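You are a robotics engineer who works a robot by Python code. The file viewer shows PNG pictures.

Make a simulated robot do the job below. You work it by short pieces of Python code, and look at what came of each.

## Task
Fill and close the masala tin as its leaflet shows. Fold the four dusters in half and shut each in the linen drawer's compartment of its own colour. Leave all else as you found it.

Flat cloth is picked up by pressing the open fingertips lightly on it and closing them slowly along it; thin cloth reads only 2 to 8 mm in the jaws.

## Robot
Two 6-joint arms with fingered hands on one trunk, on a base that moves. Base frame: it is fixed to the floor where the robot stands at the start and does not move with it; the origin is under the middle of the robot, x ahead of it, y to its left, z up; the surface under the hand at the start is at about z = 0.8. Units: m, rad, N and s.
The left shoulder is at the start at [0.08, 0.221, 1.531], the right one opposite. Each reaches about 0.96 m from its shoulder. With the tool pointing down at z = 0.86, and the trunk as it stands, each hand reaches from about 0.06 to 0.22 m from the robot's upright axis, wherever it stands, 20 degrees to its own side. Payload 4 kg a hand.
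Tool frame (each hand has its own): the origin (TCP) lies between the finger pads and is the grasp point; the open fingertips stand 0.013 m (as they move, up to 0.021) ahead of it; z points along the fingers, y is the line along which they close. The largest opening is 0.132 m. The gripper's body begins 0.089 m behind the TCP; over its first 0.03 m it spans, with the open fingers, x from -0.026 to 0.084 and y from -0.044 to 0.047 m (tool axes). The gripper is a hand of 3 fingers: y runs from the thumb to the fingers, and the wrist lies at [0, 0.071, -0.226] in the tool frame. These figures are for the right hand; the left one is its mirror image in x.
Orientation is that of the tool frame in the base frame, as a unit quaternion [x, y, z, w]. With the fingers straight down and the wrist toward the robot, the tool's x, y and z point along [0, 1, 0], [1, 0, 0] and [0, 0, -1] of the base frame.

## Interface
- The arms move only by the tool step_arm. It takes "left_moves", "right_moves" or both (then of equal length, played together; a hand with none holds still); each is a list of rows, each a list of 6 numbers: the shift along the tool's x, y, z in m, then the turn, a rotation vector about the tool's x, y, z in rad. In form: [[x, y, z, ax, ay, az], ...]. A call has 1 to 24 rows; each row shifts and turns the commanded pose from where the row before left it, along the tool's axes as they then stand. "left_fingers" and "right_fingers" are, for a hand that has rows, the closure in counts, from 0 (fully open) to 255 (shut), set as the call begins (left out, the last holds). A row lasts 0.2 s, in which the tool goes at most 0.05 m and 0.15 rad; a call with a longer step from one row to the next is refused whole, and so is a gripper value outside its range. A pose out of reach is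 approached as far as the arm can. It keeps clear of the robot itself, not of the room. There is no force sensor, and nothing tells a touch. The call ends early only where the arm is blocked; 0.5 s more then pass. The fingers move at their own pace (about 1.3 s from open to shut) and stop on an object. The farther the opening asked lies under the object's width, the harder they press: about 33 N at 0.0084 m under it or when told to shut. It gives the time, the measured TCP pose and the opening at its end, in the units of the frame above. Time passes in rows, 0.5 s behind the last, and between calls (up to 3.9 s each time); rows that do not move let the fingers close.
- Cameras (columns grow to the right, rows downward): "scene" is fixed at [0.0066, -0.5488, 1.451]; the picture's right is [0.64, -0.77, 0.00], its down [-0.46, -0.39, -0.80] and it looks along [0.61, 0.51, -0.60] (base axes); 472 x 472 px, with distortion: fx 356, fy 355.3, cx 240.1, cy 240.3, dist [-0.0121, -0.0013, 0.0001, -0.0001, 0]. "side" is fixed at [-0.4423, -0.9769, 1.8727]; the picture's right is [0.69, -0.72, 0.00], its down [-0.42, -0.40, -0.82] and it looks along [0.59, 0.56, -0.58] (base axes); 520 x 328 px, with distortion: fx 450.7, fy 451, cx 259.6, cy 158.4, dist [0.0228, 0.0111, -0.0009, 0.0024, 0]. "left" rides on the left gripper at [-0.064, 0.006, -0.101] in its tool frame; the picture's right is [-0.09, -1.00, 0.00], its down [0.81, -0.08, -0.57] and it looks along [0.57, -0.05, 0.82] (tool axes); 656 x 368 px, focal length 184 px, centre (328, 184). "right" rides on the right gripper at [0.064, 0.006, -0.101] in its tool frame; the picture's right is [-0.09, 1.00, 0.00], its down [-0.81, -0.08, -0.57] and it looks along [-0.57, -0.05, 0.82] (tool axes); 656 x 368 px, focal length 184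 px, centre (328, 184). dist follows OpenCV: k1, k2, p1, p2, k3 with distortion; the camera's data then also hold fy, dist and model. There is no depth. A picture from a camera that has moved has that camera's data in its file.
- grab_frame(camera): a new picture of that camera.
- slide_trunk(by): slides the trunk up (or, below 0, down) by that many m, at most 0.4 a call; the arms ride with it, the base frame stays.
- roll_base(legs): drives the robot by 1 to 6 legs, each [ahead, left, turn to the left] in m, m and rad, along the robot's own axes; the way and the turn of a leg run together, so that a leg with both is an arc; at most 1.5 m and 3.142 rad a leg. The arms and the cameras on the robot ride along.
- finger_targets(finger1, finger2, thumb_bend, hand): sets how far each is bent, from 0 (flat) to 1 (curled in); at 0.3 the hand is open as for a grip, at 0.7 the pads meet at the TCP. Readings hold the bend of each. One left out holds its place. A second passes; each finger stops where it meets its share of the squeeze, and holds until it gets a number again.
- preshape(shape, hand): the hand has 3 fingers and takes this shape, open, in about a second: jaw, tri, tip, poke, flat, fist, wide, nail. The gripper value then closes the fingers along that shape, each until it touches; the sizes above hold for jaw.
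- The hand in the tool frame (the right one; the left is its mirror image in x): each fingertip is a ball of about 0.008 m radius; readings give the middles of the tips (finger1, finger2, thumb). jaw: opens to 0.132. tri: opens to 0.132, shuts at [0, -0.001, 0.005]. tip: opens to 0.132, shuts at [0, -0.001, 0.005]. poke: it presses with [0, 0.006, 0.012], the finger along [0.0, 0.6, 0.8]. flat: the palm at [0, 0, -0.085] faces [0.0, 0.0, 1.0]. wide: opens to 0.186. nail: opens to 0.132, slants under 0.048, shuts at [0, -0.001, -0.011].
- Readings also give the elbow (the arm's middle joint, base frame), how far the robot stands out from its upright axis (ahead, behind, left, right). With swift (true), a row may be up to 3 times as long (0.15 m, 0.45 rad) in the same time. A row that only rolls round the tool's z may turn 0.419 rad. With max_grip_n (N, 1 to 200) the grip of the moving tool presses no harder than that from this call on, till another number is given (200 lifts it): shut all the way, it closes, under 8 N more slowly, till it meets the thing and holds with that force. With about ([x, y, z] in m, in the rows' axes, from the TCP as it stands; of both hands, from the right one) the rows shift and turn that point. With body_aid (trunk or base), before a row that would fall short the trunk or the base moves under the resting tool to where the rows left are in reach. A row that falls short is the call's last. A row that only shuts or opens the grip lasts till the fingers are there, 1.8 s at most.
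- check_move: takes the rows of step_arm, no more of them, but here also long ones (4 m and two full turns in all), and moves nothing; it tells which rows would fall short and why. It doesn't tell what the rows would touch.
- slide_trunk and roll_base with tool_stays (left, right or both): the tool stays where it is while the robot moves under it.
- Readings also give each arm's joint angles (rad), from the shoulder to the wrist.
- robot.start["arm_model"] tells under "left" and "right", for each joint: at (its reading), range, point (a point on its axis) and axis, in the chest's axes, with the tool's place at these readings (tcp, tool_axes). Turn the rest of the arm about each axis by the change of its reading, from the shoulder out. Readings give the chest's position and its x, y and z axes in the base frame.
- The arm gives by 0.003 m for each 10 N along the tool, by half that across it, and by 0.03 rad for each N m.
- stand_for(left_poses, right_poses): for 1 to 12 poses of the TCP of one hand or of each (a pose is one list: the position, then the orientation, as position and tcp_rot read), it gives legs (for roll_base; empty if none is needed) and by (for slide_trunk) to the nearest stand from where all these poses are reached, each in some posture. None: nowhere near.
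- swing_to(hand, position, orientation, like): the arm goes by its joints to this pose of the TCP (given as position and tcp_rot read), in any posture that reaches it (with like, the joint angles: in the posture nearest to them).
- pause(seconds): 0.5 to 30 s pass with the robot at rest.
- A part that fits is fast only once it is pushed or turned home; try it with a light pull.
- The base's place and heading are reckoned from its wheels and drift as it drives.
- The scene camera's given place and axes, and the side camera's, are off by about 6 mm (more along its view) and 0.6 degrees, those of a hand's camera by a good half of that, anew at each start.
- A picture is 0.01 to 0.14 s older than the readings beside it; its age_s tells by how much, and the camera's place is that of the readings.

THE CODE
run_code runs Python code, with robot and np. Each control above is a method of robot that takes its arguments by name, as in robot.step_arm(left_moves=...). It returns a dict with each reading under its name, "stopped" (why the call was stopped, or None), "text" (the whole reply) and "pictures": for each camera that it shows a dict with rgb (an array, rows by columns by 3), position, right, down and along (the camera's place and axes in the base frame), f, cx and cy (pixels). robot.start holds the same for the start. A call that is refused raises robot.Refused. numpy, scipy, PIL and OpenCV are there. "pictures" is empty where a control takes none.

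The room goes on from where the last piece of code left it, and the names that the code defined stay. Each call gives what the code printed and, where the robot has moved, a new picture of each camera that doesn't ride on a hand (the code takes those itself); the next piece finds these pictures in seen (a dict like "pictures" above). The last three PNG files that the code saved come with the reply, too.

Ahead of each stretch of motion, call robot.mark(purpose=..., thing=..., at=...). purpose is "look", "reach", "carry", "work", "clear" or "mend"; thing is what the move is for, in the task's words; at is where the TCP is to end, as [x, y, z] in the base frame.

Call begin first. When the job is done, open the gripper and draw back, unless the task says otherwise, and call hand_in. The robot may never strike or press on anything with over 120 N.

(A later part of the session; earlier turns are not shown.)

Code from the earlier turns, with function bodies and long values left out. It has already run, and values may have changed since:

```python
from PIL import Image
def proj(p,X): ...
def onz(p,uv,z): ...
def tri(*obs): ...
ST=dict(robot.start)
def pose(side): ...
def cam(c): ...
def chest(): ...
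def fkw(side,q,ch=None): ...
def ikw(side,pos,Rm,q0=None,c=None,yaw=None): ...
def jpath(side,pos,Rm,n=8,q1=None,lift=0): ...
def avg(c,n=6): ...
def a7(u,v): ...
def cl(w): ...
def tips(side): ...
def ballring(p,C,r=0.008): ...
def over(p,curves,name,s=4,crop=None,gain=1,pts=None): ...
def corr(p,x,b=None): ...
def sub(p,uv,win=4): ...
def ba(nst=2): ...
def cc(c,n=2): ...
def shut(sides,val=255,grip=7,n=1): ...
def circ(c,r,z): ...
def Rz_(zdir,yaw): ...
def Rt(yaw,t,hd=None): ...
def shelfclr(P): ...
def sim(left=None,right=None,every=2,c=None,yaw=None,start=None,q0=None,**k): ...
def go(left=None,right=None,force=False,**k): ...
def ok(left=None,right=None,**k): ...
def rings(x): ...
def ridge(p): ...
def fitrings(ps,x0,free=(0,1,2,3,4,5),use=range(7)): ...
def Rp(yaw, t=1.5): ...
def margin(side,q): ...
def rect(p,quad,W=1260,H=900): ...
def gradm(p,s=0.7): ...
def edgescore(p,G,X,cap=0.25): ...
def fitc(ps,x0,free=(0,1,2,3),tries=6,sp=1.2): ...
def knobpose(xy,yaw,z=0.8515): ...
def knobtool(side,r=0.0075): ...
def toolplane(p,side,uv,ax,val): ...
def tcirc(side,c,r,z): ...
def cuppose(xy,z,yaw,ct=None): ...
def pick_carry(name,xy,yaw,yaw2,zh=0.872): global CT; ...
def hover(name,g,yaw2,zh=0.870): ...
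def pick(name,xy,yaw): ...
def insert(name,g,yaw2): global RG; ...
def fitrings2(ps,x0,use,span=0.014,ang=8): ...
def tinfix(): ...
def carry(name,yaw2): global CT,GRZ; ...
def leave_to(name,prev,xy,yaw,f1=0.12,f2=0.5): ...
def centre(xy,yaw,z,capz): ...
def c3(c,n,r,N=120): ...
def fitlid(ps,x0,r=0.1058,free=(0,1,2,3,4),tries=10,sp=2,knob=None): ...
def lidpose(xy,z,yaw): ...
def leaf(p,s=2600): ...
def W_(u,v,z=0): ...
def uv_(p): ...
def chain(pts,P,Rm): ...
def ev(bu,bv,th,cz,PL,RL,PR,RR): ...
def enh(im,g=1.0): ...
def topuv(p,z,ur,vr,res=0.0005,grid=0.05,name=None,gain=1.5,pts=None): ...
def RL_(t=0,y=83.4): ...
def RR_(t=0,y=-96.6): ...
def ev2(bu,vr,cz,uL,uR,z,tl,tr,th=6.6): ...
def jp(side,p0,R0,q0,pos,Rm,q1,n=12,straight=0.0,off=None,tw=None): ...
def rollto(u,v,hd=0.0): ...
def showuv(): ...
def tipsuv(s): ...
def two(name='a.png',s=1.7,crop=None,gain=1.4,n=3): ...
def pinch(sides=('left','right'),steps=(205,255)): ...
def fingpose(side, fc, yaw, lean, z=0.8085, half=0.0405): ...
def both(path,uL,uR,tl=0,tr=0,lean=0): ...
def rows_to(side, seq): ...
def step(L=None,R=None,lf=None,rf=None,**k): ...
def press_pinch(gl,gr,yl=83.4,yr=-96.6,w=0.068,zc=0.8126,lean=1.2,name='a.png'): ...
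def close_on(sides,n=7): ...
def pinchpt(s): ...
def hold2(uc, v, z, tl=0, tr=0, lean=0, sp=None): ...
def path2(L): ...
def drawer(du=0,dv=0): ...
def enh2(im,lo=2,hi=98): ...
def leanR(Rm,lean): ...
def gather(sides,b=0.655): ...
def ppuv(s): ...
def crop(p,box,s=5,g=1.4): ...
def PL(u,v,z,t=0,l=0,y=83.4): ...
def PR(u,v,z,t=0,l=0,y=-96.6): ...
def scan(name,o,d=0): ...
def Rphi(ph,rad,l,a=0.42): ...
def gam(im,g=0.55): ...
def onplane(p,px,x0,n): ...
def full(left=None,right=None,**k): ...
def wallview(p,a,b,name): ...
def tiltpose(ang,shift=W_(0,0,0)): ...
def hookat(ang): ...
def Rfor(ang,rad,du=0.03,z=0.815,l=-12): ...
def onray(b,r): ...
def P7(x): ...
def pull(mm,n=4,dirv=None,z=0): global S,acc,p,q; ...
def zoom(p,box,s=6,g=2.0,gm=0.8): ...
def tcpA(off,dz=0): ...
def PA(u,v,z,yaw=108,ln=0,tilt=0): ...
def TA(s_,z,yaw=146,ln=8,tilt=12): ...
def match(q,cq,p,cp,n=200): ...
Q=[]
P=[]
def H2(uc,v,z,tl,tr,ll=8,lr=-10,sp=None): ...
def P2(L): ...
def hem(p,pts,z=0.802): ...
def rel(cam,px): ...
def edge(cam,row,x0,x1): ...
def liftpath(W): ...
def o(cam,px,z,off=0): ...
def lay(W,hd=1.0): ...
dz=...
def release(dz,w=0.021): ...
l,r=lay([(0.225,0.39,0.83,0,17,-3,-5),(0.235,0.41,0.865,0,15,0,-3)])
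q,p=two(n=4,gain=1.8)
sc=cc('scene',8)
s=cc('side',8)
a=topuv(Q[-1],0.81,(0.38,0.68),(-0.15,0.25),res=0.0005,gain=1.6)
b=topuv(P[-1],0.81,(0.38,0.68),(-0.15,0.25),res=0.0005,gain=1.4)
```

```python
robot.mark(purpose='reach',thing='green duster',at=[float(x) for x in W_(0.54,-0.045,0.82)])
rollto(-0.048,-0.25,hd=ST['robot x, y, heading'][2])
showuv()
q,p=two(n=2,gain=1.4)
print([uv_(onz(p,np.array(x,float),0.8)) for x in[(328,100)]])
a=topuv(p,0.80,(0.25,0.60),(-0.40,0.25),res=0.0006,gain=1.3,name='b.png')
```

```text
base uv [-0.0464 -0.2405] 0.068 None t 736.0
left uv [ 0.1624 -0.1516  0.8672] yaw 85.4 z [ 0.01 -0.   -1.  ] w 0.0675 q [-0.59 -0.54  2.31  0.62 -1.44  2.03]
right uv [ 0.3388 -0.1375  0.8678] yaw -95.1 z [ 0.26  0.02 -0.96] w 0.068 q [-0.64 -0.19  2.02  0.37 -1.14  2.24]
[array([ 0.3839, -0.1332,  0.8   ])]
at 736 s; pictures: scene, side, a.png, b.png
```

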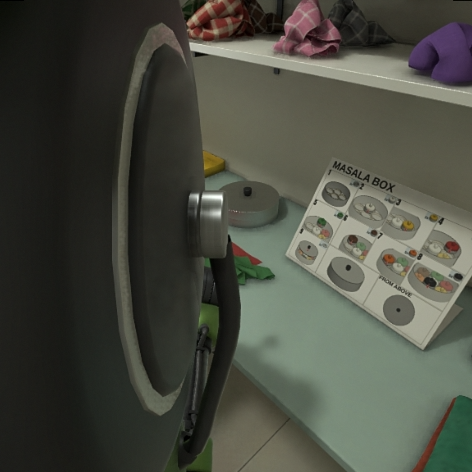

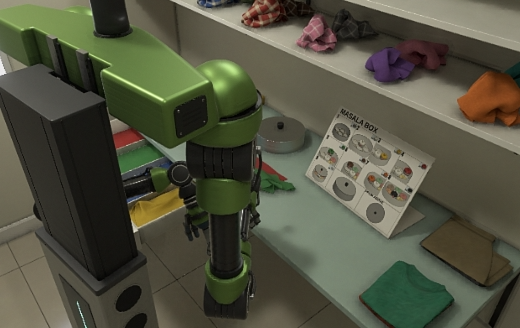

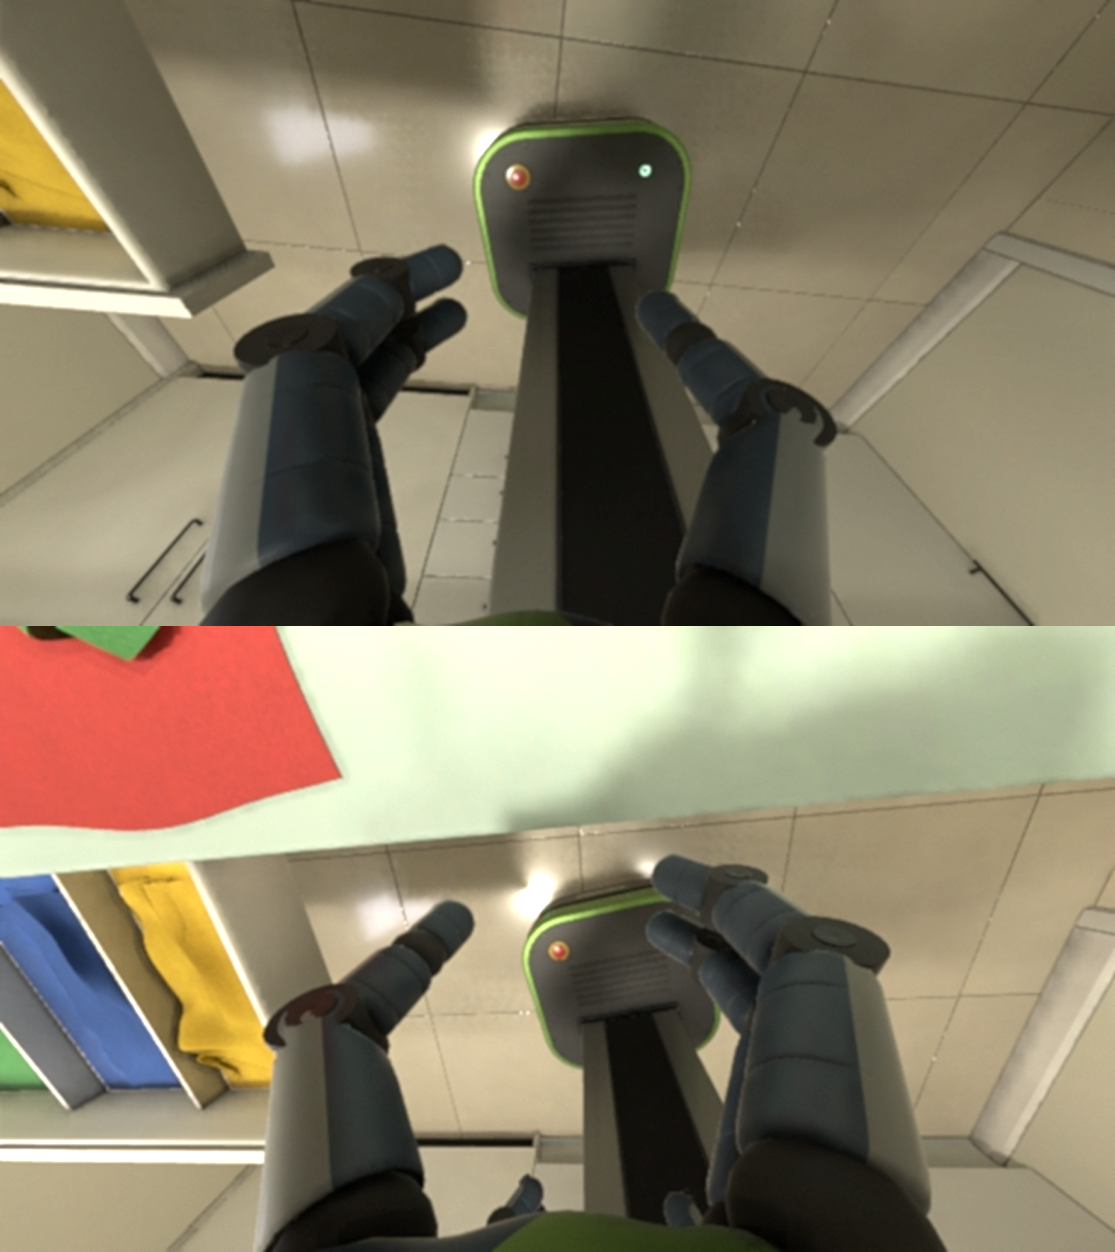

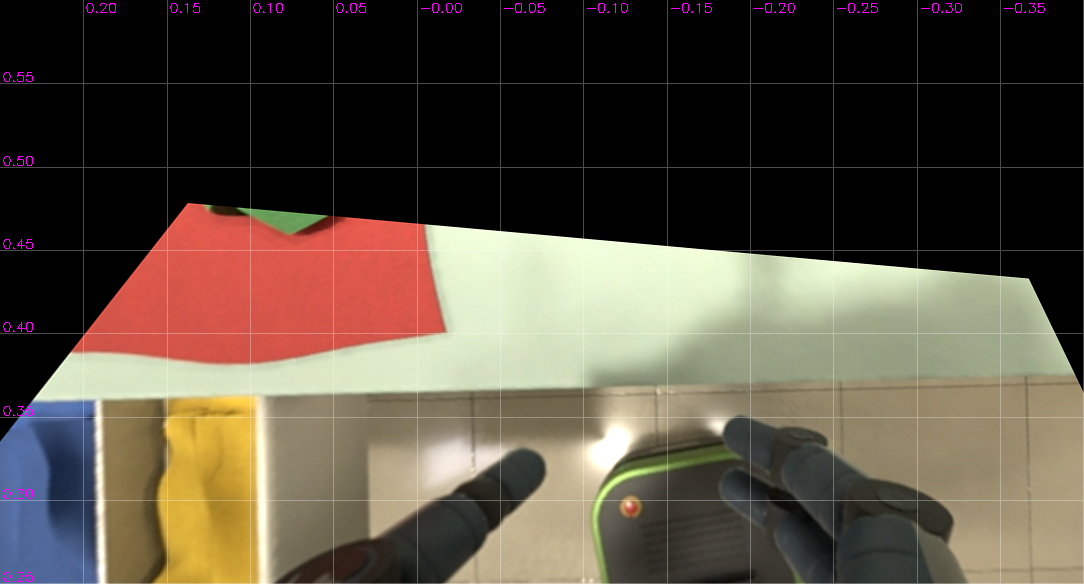

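```python
L=[(W_(0.28,-0.10,0.915),RL_(4)),(W_(0.52,-0.045,0.935),RL_(8))]
R=[(W_(0.45,-0.20,0.92),RR_(12,-100)),(W_(0.57,-0.26,0.945),RR_(8,-112))]
print(ok(L,R));sim(L,R,every=30)
go(L,R,lf=cl(0.04),rf=cl(0.06),v=0.035)
q,p=cc('left',6),cc('right',6)
Image.fromarray(np.vstack([over(q,[],None,2,None,1.4),over(p,[],None,2,None,1.4)])).save('a.png')
a=topuv(q,0.808,(0.40,0.68),(-0.12,0.22),res=0.0005,gain=1.7)
b=topuv(p,0.808,(0.40,0.68),(-0.12,0.22),res=0.0005,gain=1.4)
Image.fromarray(np.hstack([a,b])).save('b.png')
```

```text
every row is in reach
l 0 [ 0.144 -0.169  0.867] q [-0.57 -0.54  2.3   0.63 -1.45  2.02] e 0.000 wr [ 0.15 -0.1   1.09] el [-0.15  0.07  1.06] shelf 0.516
l 12 [ 0.511 -0.104  0.935] q [-0.11  0.36  1.58  0.73 -1.79  1.67] e 0.000 wr [ 0.49 -0.03  1.16] el [ 0.16 -0.02  1.07] shelf 0.201
r 0 [ 0.321 -0.176  0.868] q [-0.63 -0.18  2.01  0.37 -1.15  2.23] e 0.000 wr [ 0.25 -0.25  1.08] el [-0.01 -0.47  1.03] shelf 0.411
r 12 [ 0.536 -0.324  0.945] q [-0.07  0.28  1.72  0.56 -1.5   2.15] e 0.000 wr [ 0.48 -0.39  1.17] el [ 0.16 -0.43  1.06] shelf 0.173
arm-arm [0.14 0.15 0.15 0.16 0.18 0.18 0.18 0.18 0.19 0.2  0.21 0.22 0.22]
left 13 rows; at [ 0.5109 -0.1055  0.9352] err mm [-0.5 -1.   0.2] deg 0.2 w 0.0393
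right 13 rows; at [ 0.5359 -0.3249  0.9452] err mm [-0.4 -1.1  0.2] deg 0.3 w 0.0602
at 740 s; pictures: scene, side, a.png, b.png
```

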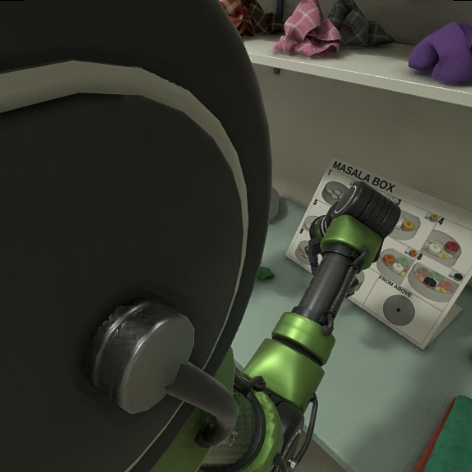

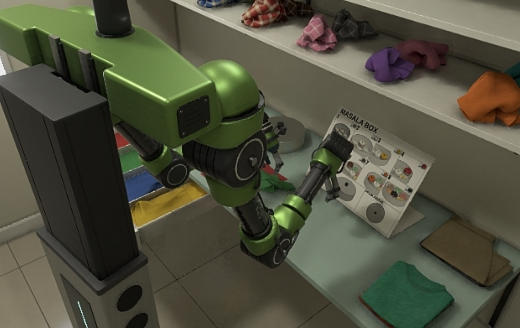

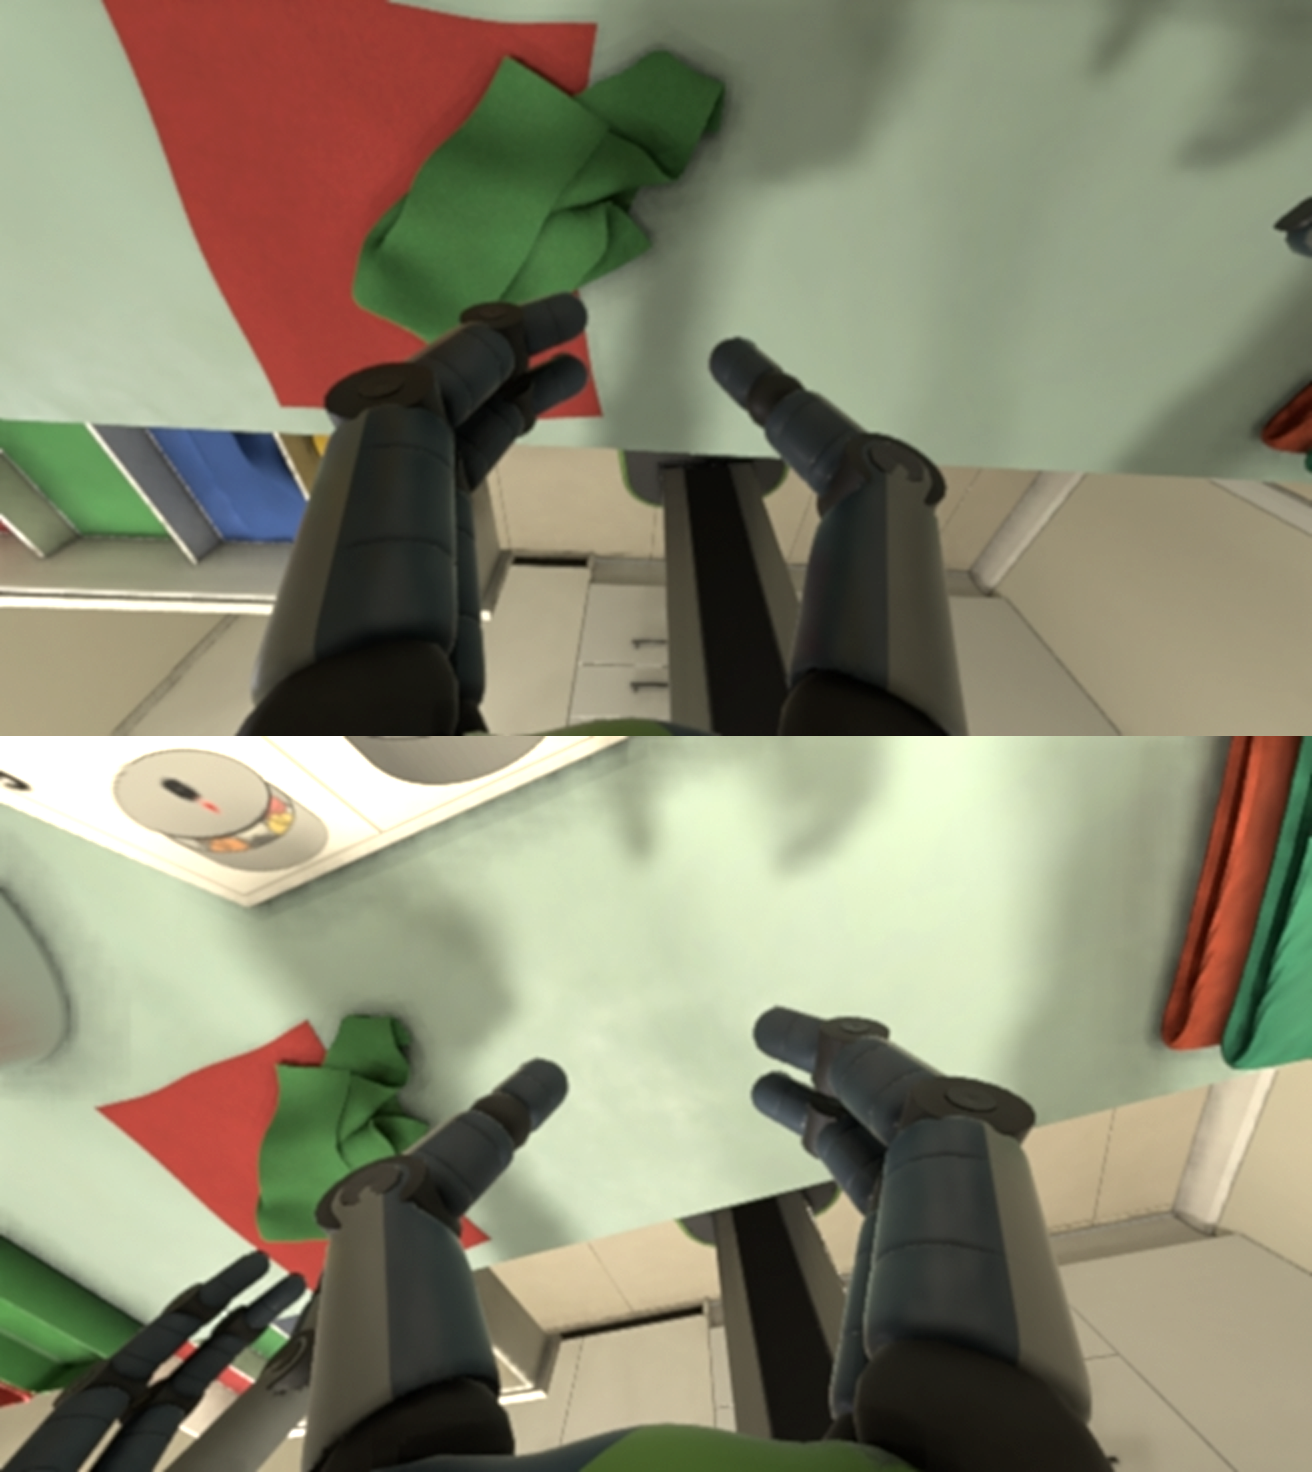

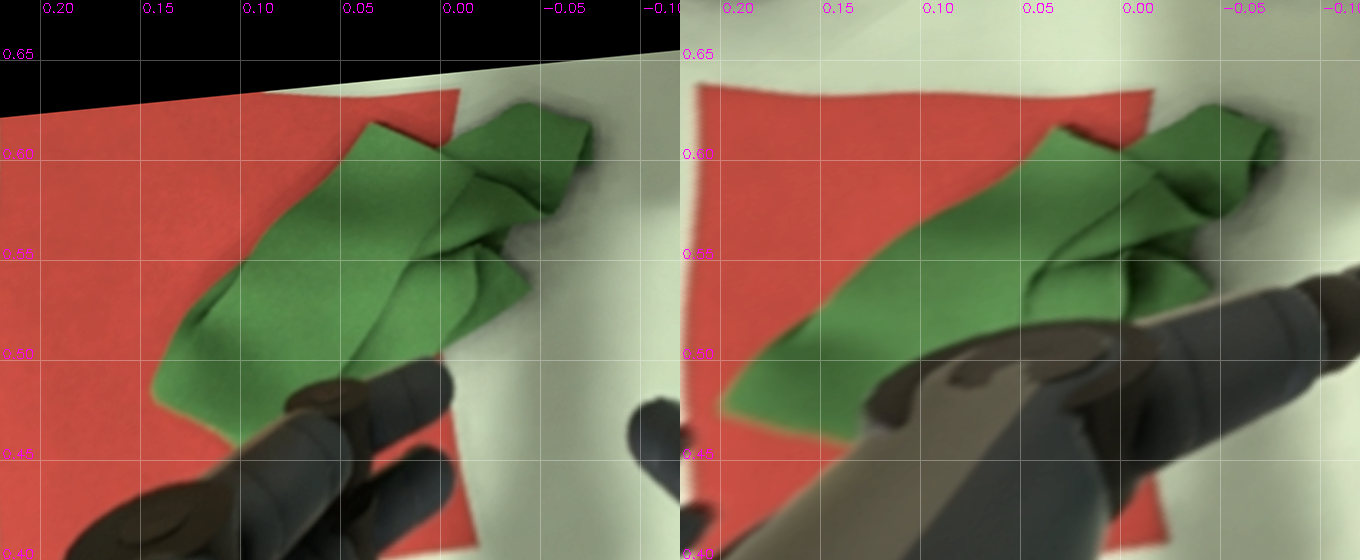

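```python
Image.fromarray(zoom(q,(170,15,375,180),7,2.2)).save('a.png')
Image.fromarray(zoom(p,(115,125,230,260),8,1.8)).save('b.png')
for k,(a,b) in {'C1':((325.5,121.5),(215,194)),'C0':((253.5,28.5),(138,164)),'C3':((305,65),(174,169)),'far1':((332,26),(171,140)),'far2':((361,42),(200,142)),'left':((177,150),(129,247))}.items():
    X,e=tri((q,np.array(a,float)),(p,np.array(b,float)));print(k,uv_(X),e)
```

```text
C1 [ 0.5356 -0.0457  0.8058] [array([0.1, 0.9]), array([-0.4, -0.6])]
C0 [0.6177 0.0341 0.8069] [array([0.3, 1.2]), array([-0.7, -0.4])]
C3 [ 0.5924 -0.0186  0.8115] [array([0., 0.]), array([-0., -0.])]
far1 [ 0.6281 -0.0436  0.809 ] [array([-0. , -0.4]), array([0.2, 0.2])]
far2 [ 0.6157 -0.0757  0.8044] [array([-0.,  4.]), array([-2.1, -1.9])]
left [0.5058 0.1067 0.8539] [array([-0.9, -5. ]), array([1.8, 2.7])]
at 740 s; pictures: a.png, b.png
```

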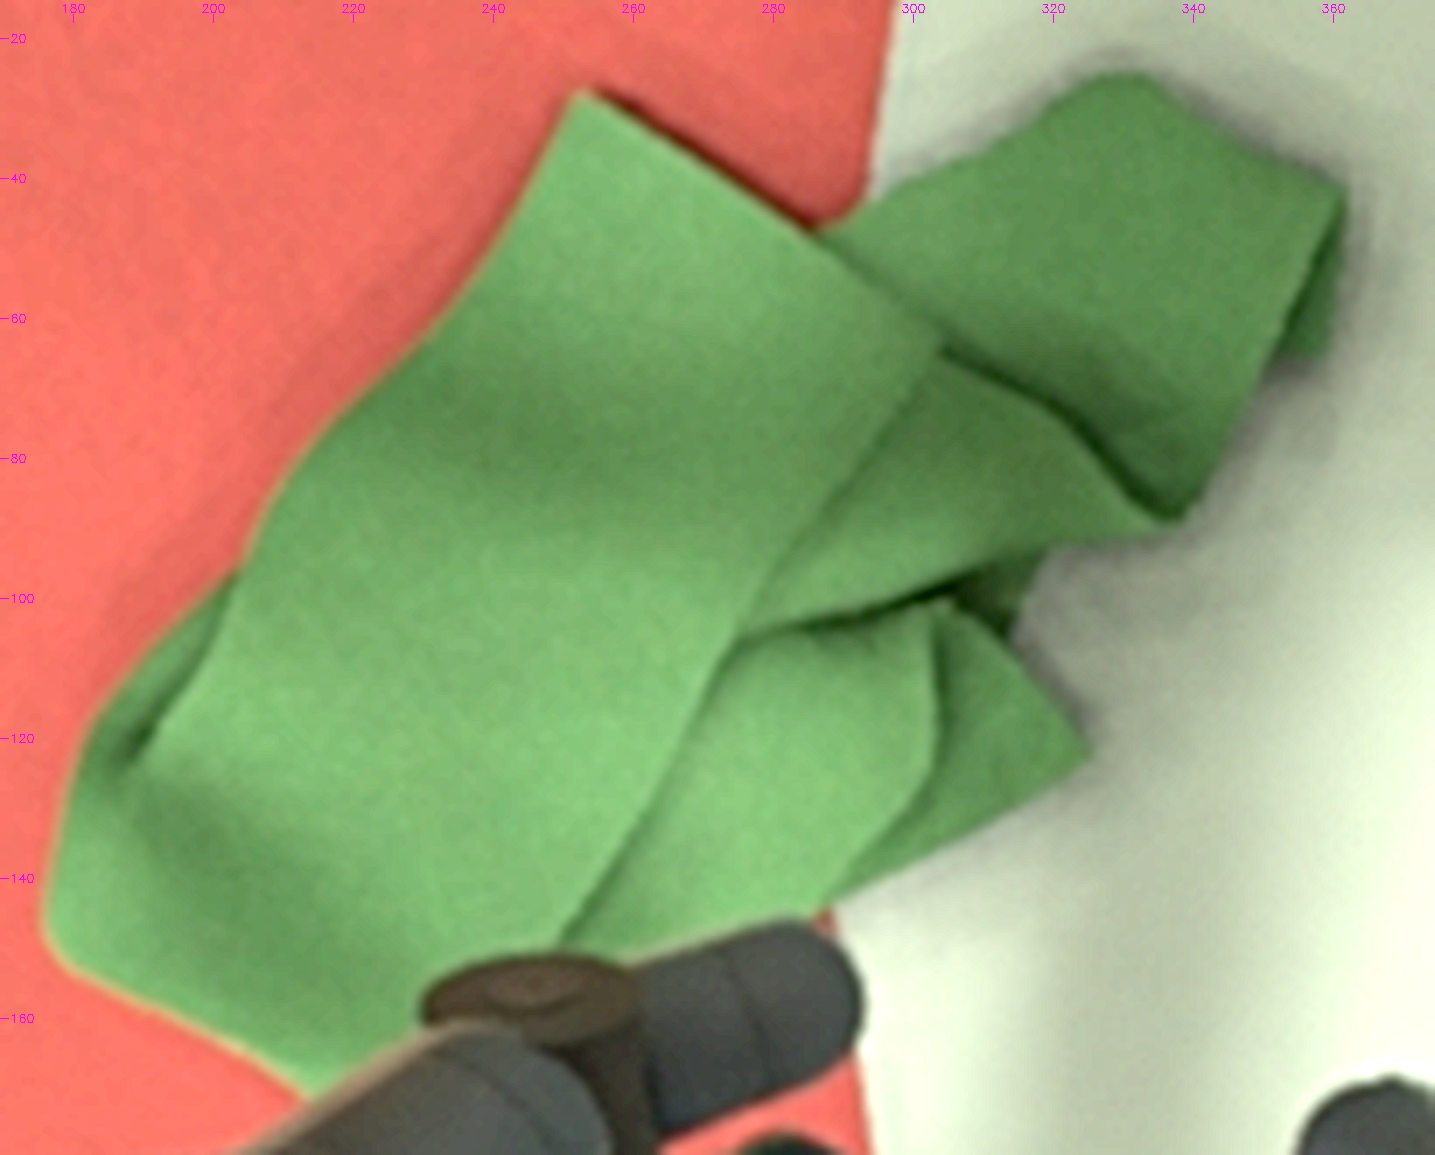

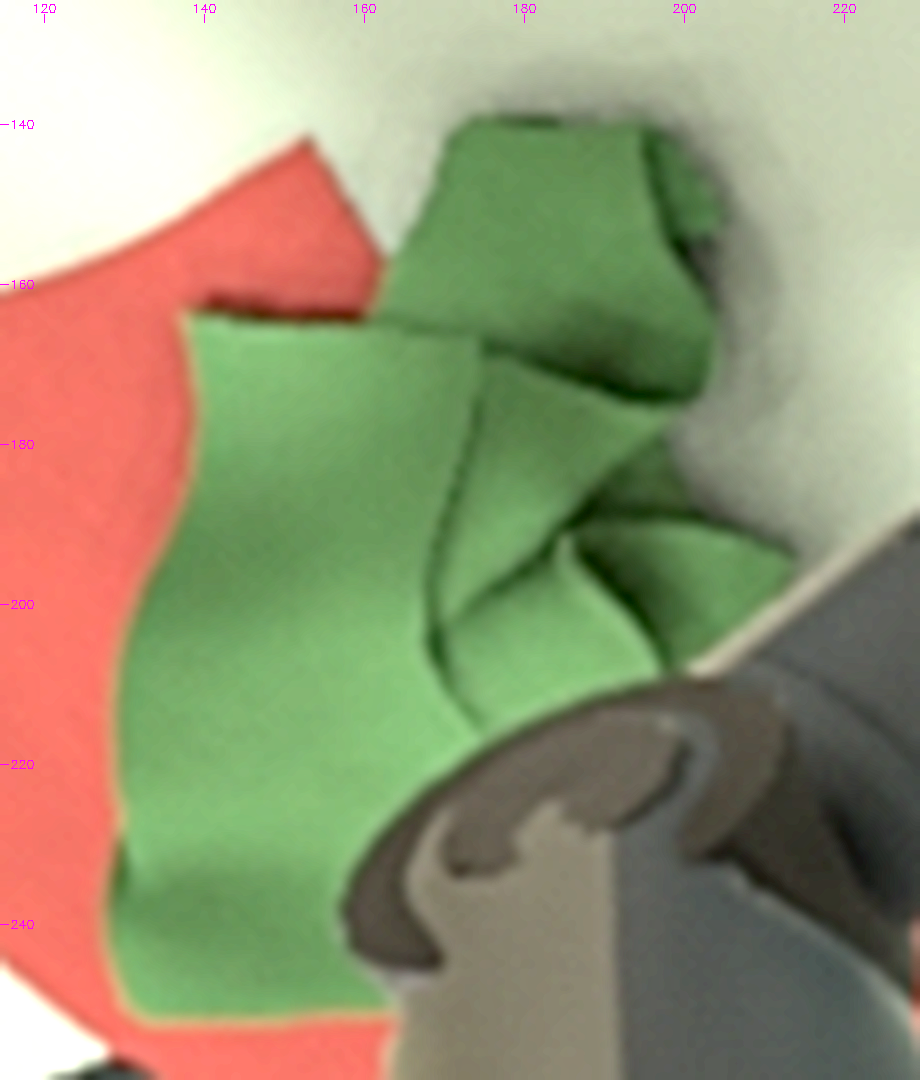

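```python
print('far hem of C1');match(q,[(322,115),(317,109),(311,103.5),(305,101)],p,[(214,194),(205,190.5),(197,189),(190,189.5),(185,191)])
print('near hem of C1');match(q,[(318,127),(305,134),(295,140)],p,[(214,194),(208,200),(200,208),(195,213)])
print('lobe hem');match(q,[(303,105),(304,118),(301,129)],p,[(185,191),(188,197),(194,203),(197,209),(198,214)])
print('tongue right hem');match(q,[(358,50),(352,64),(346,78),(339,88)],p,[(194,140),(196,148),(198,156),(203,163),(203,170),(201,175)])
print('mid lobe');match(q,[(330,91),(315,95),(295,101)],p,[(199,175),(190,183),(183,191),(171,203)])
for k,(a,b) in {'C2':((358,65),(204.5,153)),'tend':((361.5,42),(194,140))}.items():
    X,e=tri((q,np.array(a,float)),(p,np.array(b,float)));print(k,uv_(X),e)
print('red corner z check',uv_(tri((q,np.array([298,11.5])),(p,np.array([153,141.5])))[0]),uv_(tri((q,np.array([301,207.5])),(p,np.array([245,251.5])))[0]))
```

```text
far hem of C1
(322, 115) [207. 191.] [ 0.5442 -0.0406  0.8102] 0.0
(317, 109) [200. 190.] [ 0.5505 -0.0343  0.812 ] 0.0
(311, 103.5) [193. 189.] [ 0.556  -0.0274  0.8162] 0.0
(305, 101) [187. 190.] [ 0.5581 -0.0209  0.8196] 0.0
near hem of C1
(318, 127) [207. 201.] [ 0.5316 -0.0372  0.8189] 0.0
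(305, 134) [195. 213.] [ 0.5256 -0.0238  0.8349] 0.0
(295, 140) [195. 213.] [ 0.5183 -0.0111  0.8251] 5.5
lobe hem
(303, 105) [186. 194.] [ 0.5541 -0.0191  0.8222] 0.0
(304, 118) [192. 201.] [ 0.5408 -0.0209  0.8242] 0.0
(301, 129) [196. 208.] [ 0.5282 -0.0178  0.8231] 0.0
tongue right hem
(358, 50) [195. 145.] [ 0.611  -0.0724  0.8103] 0.0
(352, 64) [198. 155.] [ 0.5982 -0.068   0.8122] 0.1
(346, 78) [203. 163.] [ 0.5849 -0.0638  0.8088] 0.0
(339, 88) [202. 172.] [ 0.5745 -0.0571  0.8124] 0.0
mid lobe
(330, 91) [195. 178.] [ 0.5707 -0.0474  0.8195] 0.0
(315, 95) [188. 185.] [ 0.5653 -0.0316  0.8221] 0.0
(295, 101) [180. 194.] [ 0.5573 -0.0103  0.8226] 0.0
C2 [ 0.5978 -0.0751  0.8076] [array([-0. ,  0.6]), array([-0.3, -0.3])]
tend [ 0.6178 -0.075   0.8097] [array([-0. ,  0.3]), array([-0.1, -0.1])]
red corner z check [ 0.6368 -0.009   0.8015] [ 0.4041 -0.0191  0.8035]
at 740 s; pictures: none, as the robot has not moved
```

```python
yg=92;hdg=np.radians(yg+6.6);dG=np.array([np.cos(hdg),np.sin(hdg)]);RG=Rp(yg,1.5)
g=np.array([0.5385,-0.039])
L=[(W_(*(g-0.024*dG),0.865),RG),(W_(*(g-0.02*dG),0.832),RG)]
print(ok(L,None))
go(L,None,lf=cl(0.03),v=0.028)
print(tipsuv('left').round(4))
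q1=cc('left',2);p=cc('right',2)
X,e=tri((q,np.array([325.5,121.5])),(p,np.array([215,194.])));
Image.fromarray(np.hstack([over(q1,[],None,4,(230,70,430,260),2.0,pts=None),zoom(p,(115,105,265,295),4,1.8)])).save('a.png');print(proj(q1,W_(0.5356,-0.0457,0.8058)))
```

```text
every row is in reach
left 6 rows; at [ 0.5339 -0.1193  0.833 ] err mm [2.8 1.3 1. ] deg 0.1 w 0.0303
[[ 0.5528 -0.0328  0.8281]
 [ 0.5285 -0.0368  0.8276]
 [ 0.5483 -0.0806  0.8281]]
[[307.7707 166.367 ]]
at 741 s; pictures: scene, side, a.png
```

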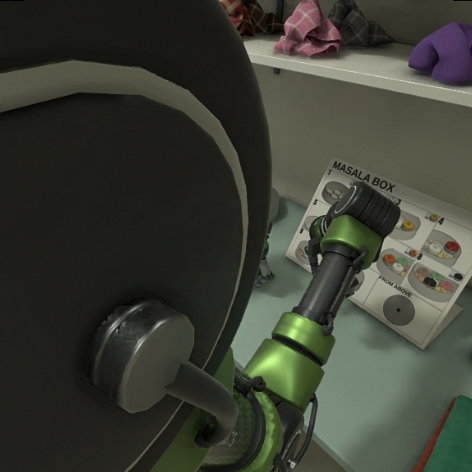

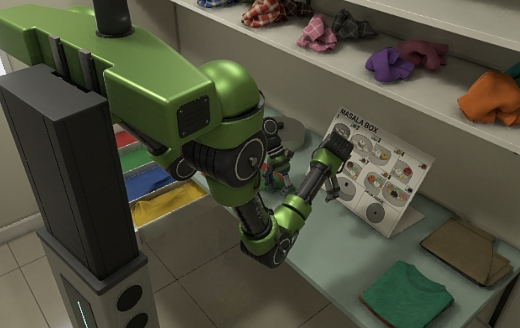

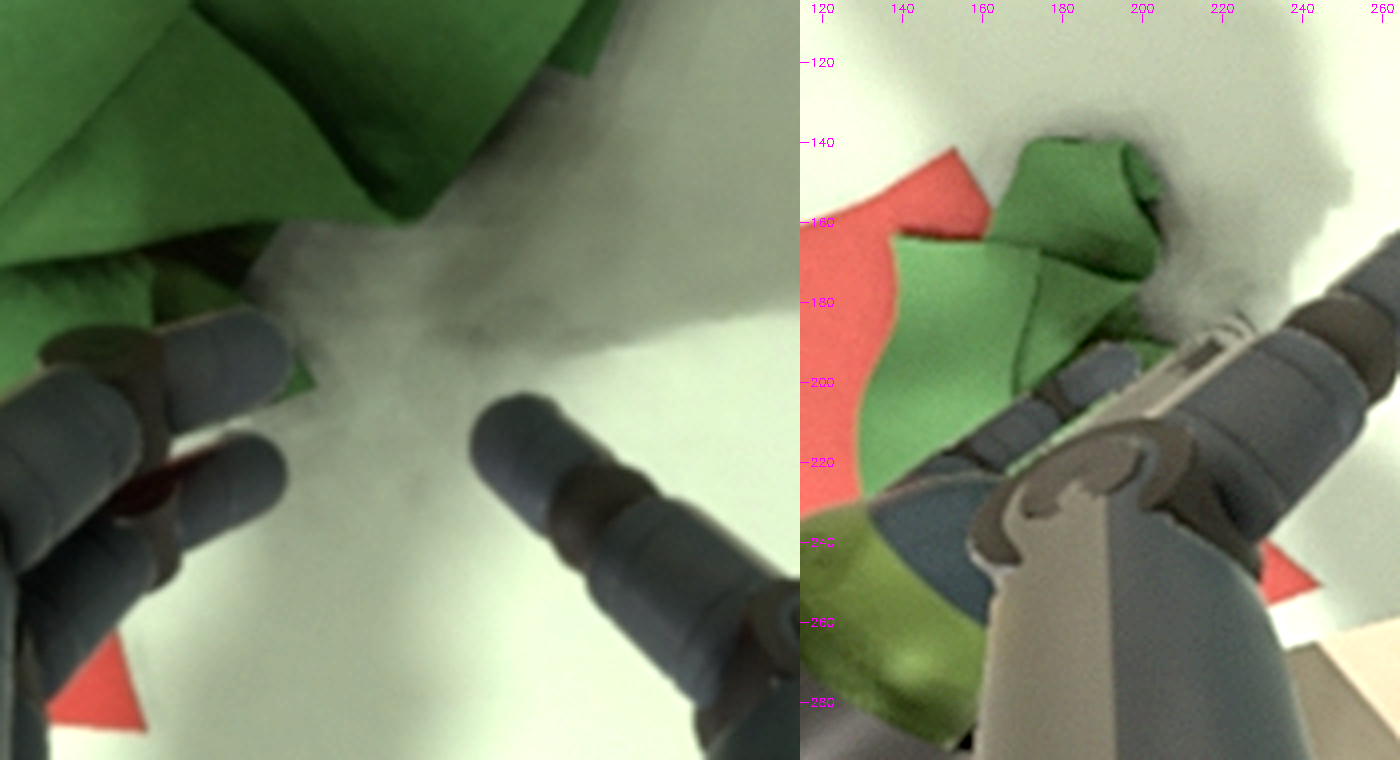

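```python
RG=Rp(yg,3.5)
go([(W_(*(g-0.013*dG),0.823),RG),(W_(*(g+0.001*dG),0.8155),RG),(W_(*(g+0.002*dG),0.8132),RG)],None,v=0.009)
print(tipsuv('left').round(4))
q1=cc('left',2)
gather(['left'],b=0.665)
q2=cc('left',2)
close_on(['left'],n=4)
q3=cc('left',2)
Image.fromarray(np.hstack([zoom(x,(270,110,385,240),4,2.3) for x in(q1,q2,q3)])).save('a.png')
```

```text
left 5 rows; at [ 0.5292 -0.1021  0.8164] err mm [-1.2 -3.5  3.2] deg 0.4 w 0.0317
[[ 0.5456 -0.0165  0.8132]
 [ 0.5219 -0.0201  0.8116]
 [ 0.5412 -0.0654  0.8112]]
left t 743.9 [0.66, 0.66, 0.69] z 0.8161 [[-0.0119, 0.0144, 0.0055], [0.0115, 0.0151, 0.0051], [-0.0002, -0.01, 0.0045]]
left t 745.6 w 0.0001 z 0.8129 [[-0.0122, 0.0041, 0.002], [0.0118, -0.0017, 0.0016], [0.0003, 0.0076, -0.0006]]
at 747 s; pictures: scene, side, a.png
```

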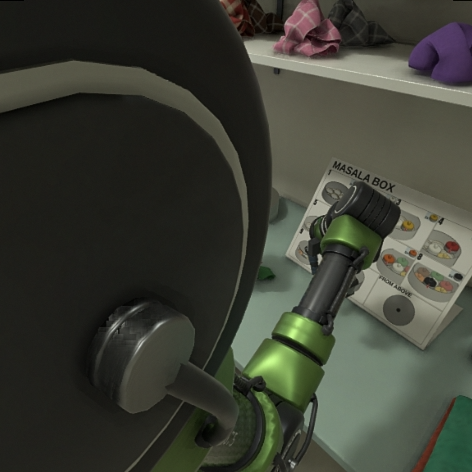

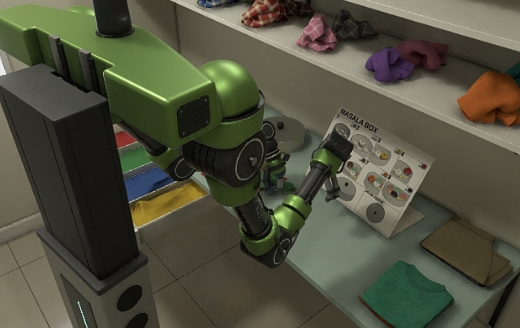

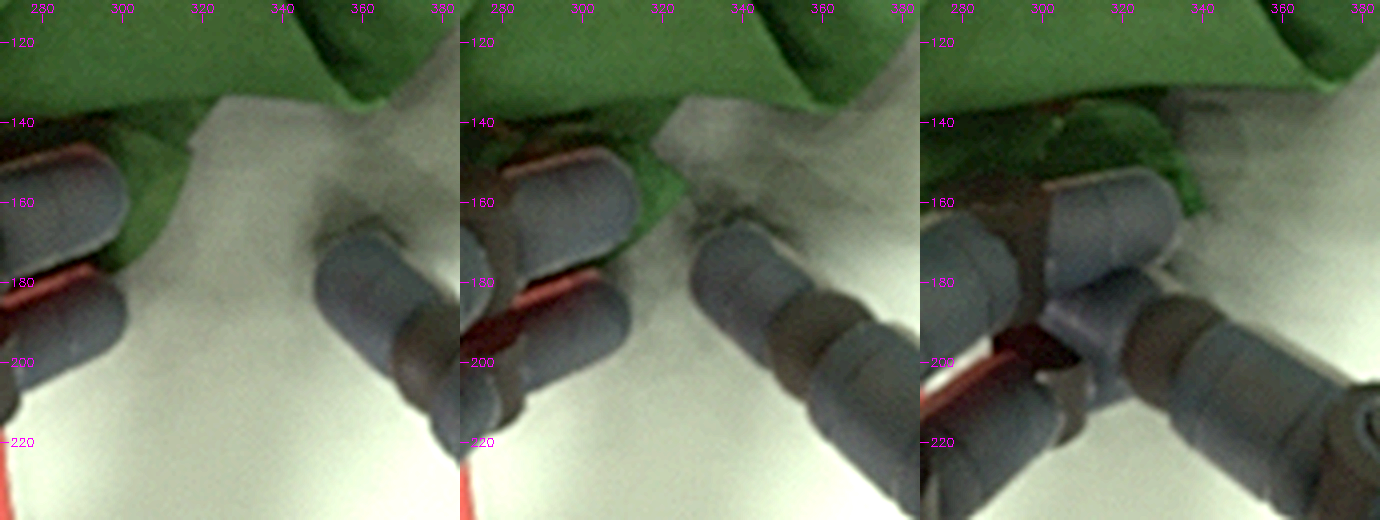

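```python
robot.mark(purpose='mend',thing='green duster',at=[float(x) for x in W_(0.555,-0.04,0.88)])
go([(W_(0.539,-0.04,0.84),RG)],None,v=0.015)
go([(W_(0.545,-0.048,0.86),RG),(W_(0.55,-0.055,0.885),Rp(88,0))],None,lf=cl(0.05),v=0.018)
q,p=cc('left',6),cc('right',6)
Image.fromarray(zoom(q,(110,0,420,230),4.5,2.2)).save('a.png')
Image.fromarray(zoom(p,(105,125,230,260),7,1.8)).save('b.png')
topuv(q,0.81,(0.42,0.68),(-0.12,0.22),res=0.0004,gain=1.9,name='c.png');
```

```text
left 4 rows; at [ 0.5308 -0.1027  0.8403] err mm [-0.  -1.   0.3] deg 0.2 w 0.0001
left 5 rows; at [ 0.5413 -0.1166  0.8853] err mm [1.3 1.3 0.3] deg 0.5 w 0.0499
at 751 s; pictures: scene, side, a.png, b.png, c.png
```

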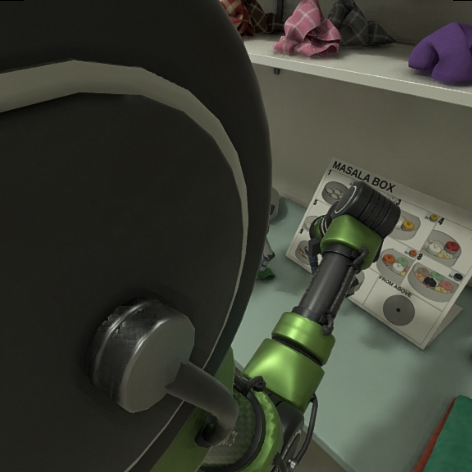

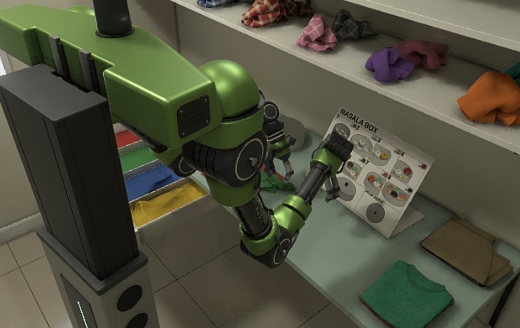

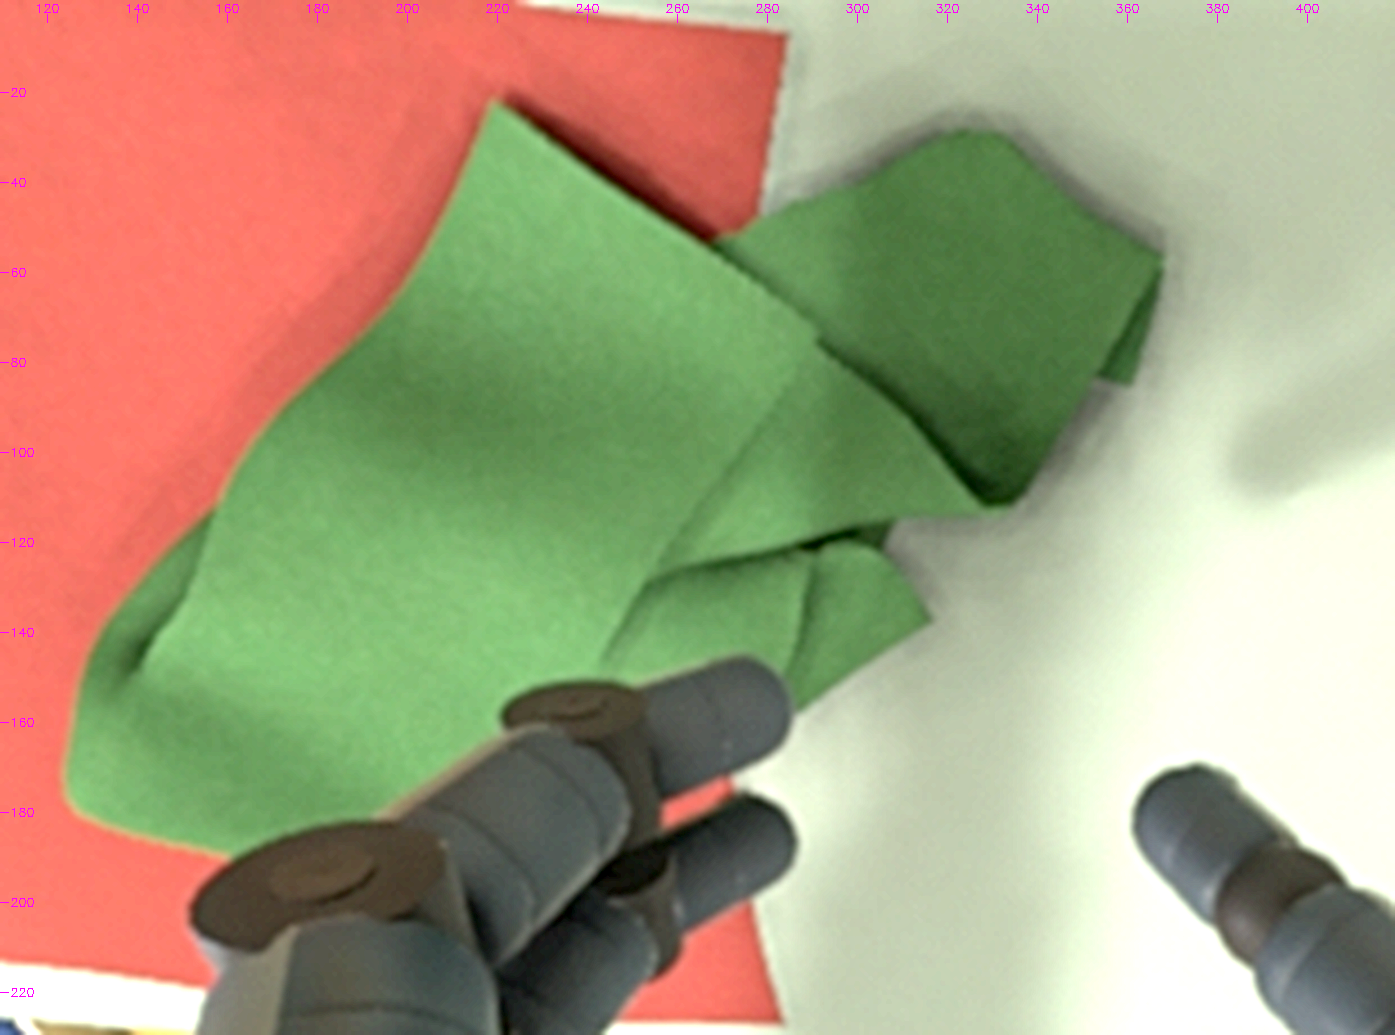

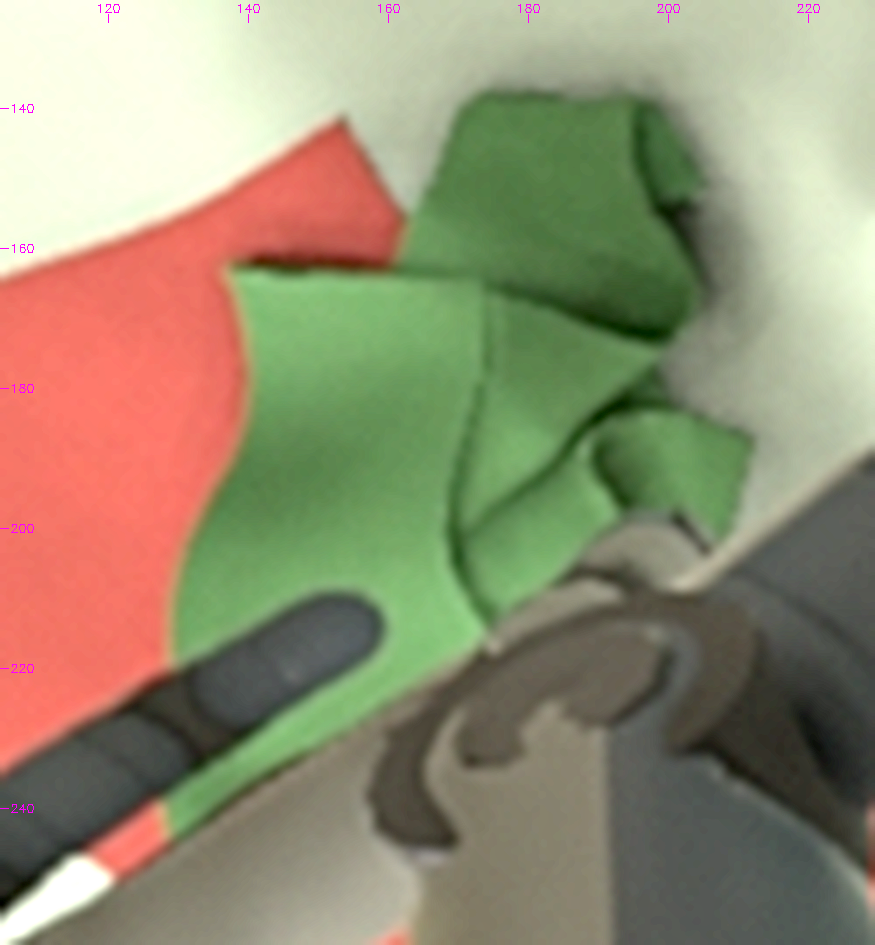

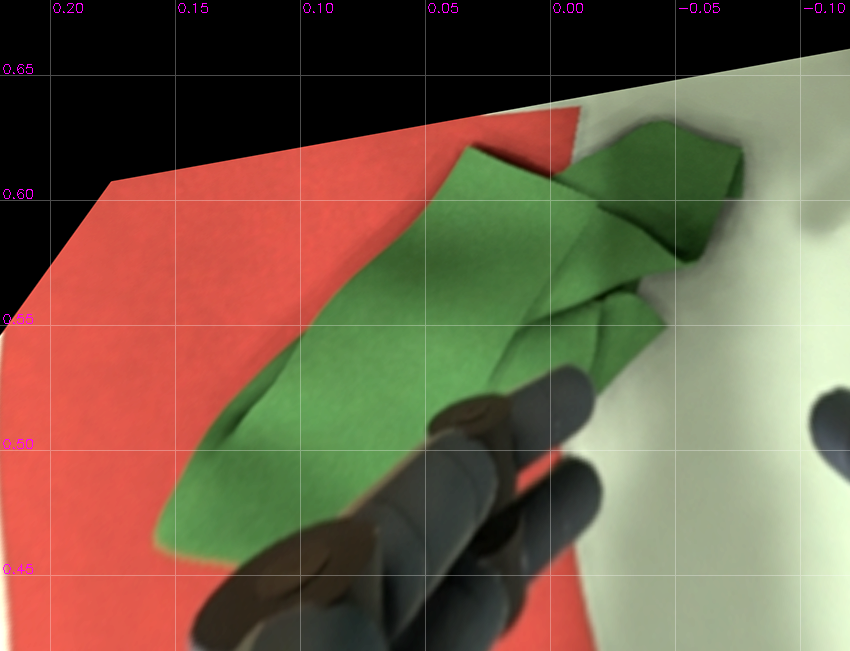

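```python
for k,(a,b) in {'C1':((316.5,137.5),(212,187)),'C2':((361,85),(205,151)),'tend':((368,57),(196,138)),'C3':((291,75),(174.5,165.5)),'C0':((219,21.5),(137,163))}.items():
    X,e=tri((q,np.array(a,float)),(p,np.array(b,float)));print(k,uv_(X),e)
print('far hem');match(q,[(312,130),(306,123),(299,120),(292,121)],p,[(212,187),(206,184.5),(200,183),(194,184),(190,187)])
print('near hem');match(q,[(310,142),(300,149),(290,155)],p,[(212,187),(211,193),(209,199),(207,203),(204,210)])
print('lobe hem');match(q,[(289,124),(288,135),(286,146)],p,[(189,187),(189,191),(191,195),(193,198),(196,203)])
print('tongue right hem');match(q,[(364,66),(355,82),(345,98),(336,110)],p,[(196,138),(195,144),(196,150),(200,157),(204,164),(203,170),(200,173)])
print('tongue far');match(q,[(360,53),(345,41),(332,30)],p,[(196,138),(185,138),(175,138),(171,140)])
print('tongue left');match(q,[(315,31),(300,40),(285,45),(272,52)],p,[(171,140),(168,147),(164,155),(161,162)])
```

```text
C1 [ 0.5463 -0.0465  0.803 ] [array([-0.1,  0.3]), array([-0.1, -0.2])]
C2 [ 0.6001 -0.0772  0.8069] [array([-0.3,  1. ]), array([-0.3, -0.5])]
tend [ 0.6198 -0.0772  0.807 ] [array([-0.4,  1.4]), array([-0.4, -0.6])]
C3 [ 0.5969 -0.0182  0.8066] [array([-0.1,  1.1]), array([-0.3, -0.5])]
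C0 [0.6202 0.035  0.8062] [array([0.4, 3.3]), array([-1. , -1.1])]
far hem
(312, 130) [205. 184.] [ 0.5545 -0.0411  0.8056] 0.0
(306, 123) [196. 184.] [ 0.562  -0.035   0.8125] 1.0
(299, 120) [195. 184.] [ 0.5613 -0.0278  0.8066] 1.8
(292, 121) [201. 183.] [ 0.5542 -0.019   0.7883] 0.0
near hem
(310, 142) [211. 191.] [ 0.5405 -0.0406  0.8024] 0.0
(300, 149) [210. 197.] [ 0.5315 -0.0312  0.8038] 0.0
(290, 155) [207. 203.] [ 0.5238 -0.0216  0.8059] 0.0
lobe hem
(289, 124) [189. 188.] [ 0.559  -0.0197  0.8128] 0.0
(288, 135) [191. 194.] [ 0.5504 -0.0202  0.818 ] 0.0
(286, 146) [194. 200.] [ 0.5394 -0.0189  0.8186] 0.0
tongue right hem
(364, 66) [195. 142.] [ 0.6144 -0.0752  0.8104] 0.0
(355, 82) [197. 152.] [ 0.6027 -0.0707  0.813 ] 0.1
(345, 98) [202. 161.] [ 0.5889 -0.0659  0.8095] 0.0
(336, 110) [203. 169.] [ 0.578  -0.0601  0.8105] 0.0
tongue far
(360, 53) [189. 138.] [ 0.622  -0.07    0.8092] 0.0
(345, 41) [178. 138.] [ 0.627  -0.0569  0.8106] 0.0
(332, 30) [175. 138.] [ 0.6305 -0.0463  0.8044] 4.7
tongue left
(315, 31) [171. 140.] [ 0.6293 -0.0335  0.7989] 0.6
(300, 40) [168. 147.] [ 0.622  -0.0228  0.8006] 0.0
(285, 45) [165. 153.] [ 0.6167 -0.0112  0.7994] 0.0
(272, 52) [162. 159.] [ 0.6104 -0.0014  0.8009] 0.0
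at 751 s; pictures: none, as the robot has not moved
```

```python
yg=70;RG=Rp(yg,2.0);g=np.array([0.609,-0.058])
L=[(W_(0.595,-0.058,0.865),Rp(76,1.5)),(W_(*g,0.832),RG)]
print(ok(L+[(W_(*g,0.8135),RG)],None))
robot.mark(purpose='reach',thing='green duster (corner)',at=[float(x) for x in W_(*g,0.8135)])
go(L,None,lf=cl(0.056),v=0.025)
print(tipsuv('left').round(4))
go([(W_(*g,0.8135),RG)],None,v=0.01)
print(tipsuv('left').round(4))
q1=cc('left',2)
gather(['left'],b=0.65)
q2=cc('left',2)
Image.fromarray(np.hstack([zoom(x,(250,100,410,240),4,2.5) for x in(q1,q2)])).save('a.png')
```

```text
left hand would fall short: row 5 (row 5: the arm is stretched; short by 0.014 m and 0.0 rad; the last pose is in reach with the trunk moved by -0.15 m; with body_aid the
left 5 rows; at [ 0.5991 -0.1273  0.8295] err mm [ 0.8  0.3 -2.5] deg 0.4 w 0.0554
[[ 0.6295 -0.025   0.8254]
 [ 0.6065 -0.0193  0.8252]
 [ 0.6012 -0.093   0.8249]]
Traceback (most recent call last):
  File "code287", line 7, in <module>
    go([(W_(*g,0.8135),RG)],None,v=0.01)
    ~~^^^^^^^^^^^^^^^^^^^^^^^^^^^^^^^^^^
  File "code29", line 9, in go
    if 'every row is in reach' not in t and not force: raise RuntimeError(t)
                                                       ^^^^^^^^^^^^^^^^^^^^^
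RuntimeError: left hand would fall short: row 3 (row 3: the arm is stretched; short by 0.007 m and 0.0 rad; the last pose is in reach with the trunk moved by -0.15 m; with body_aid the robot looks for a place from which the rows are in reach)
left fingertips at the last pose, as now bent (base frame): [[0.62, -0.098, 0.812], [0.597, -0.09, 0.812], [0.584, -0.163, 0.81]]
at 753 s; pictures: scene, side
```

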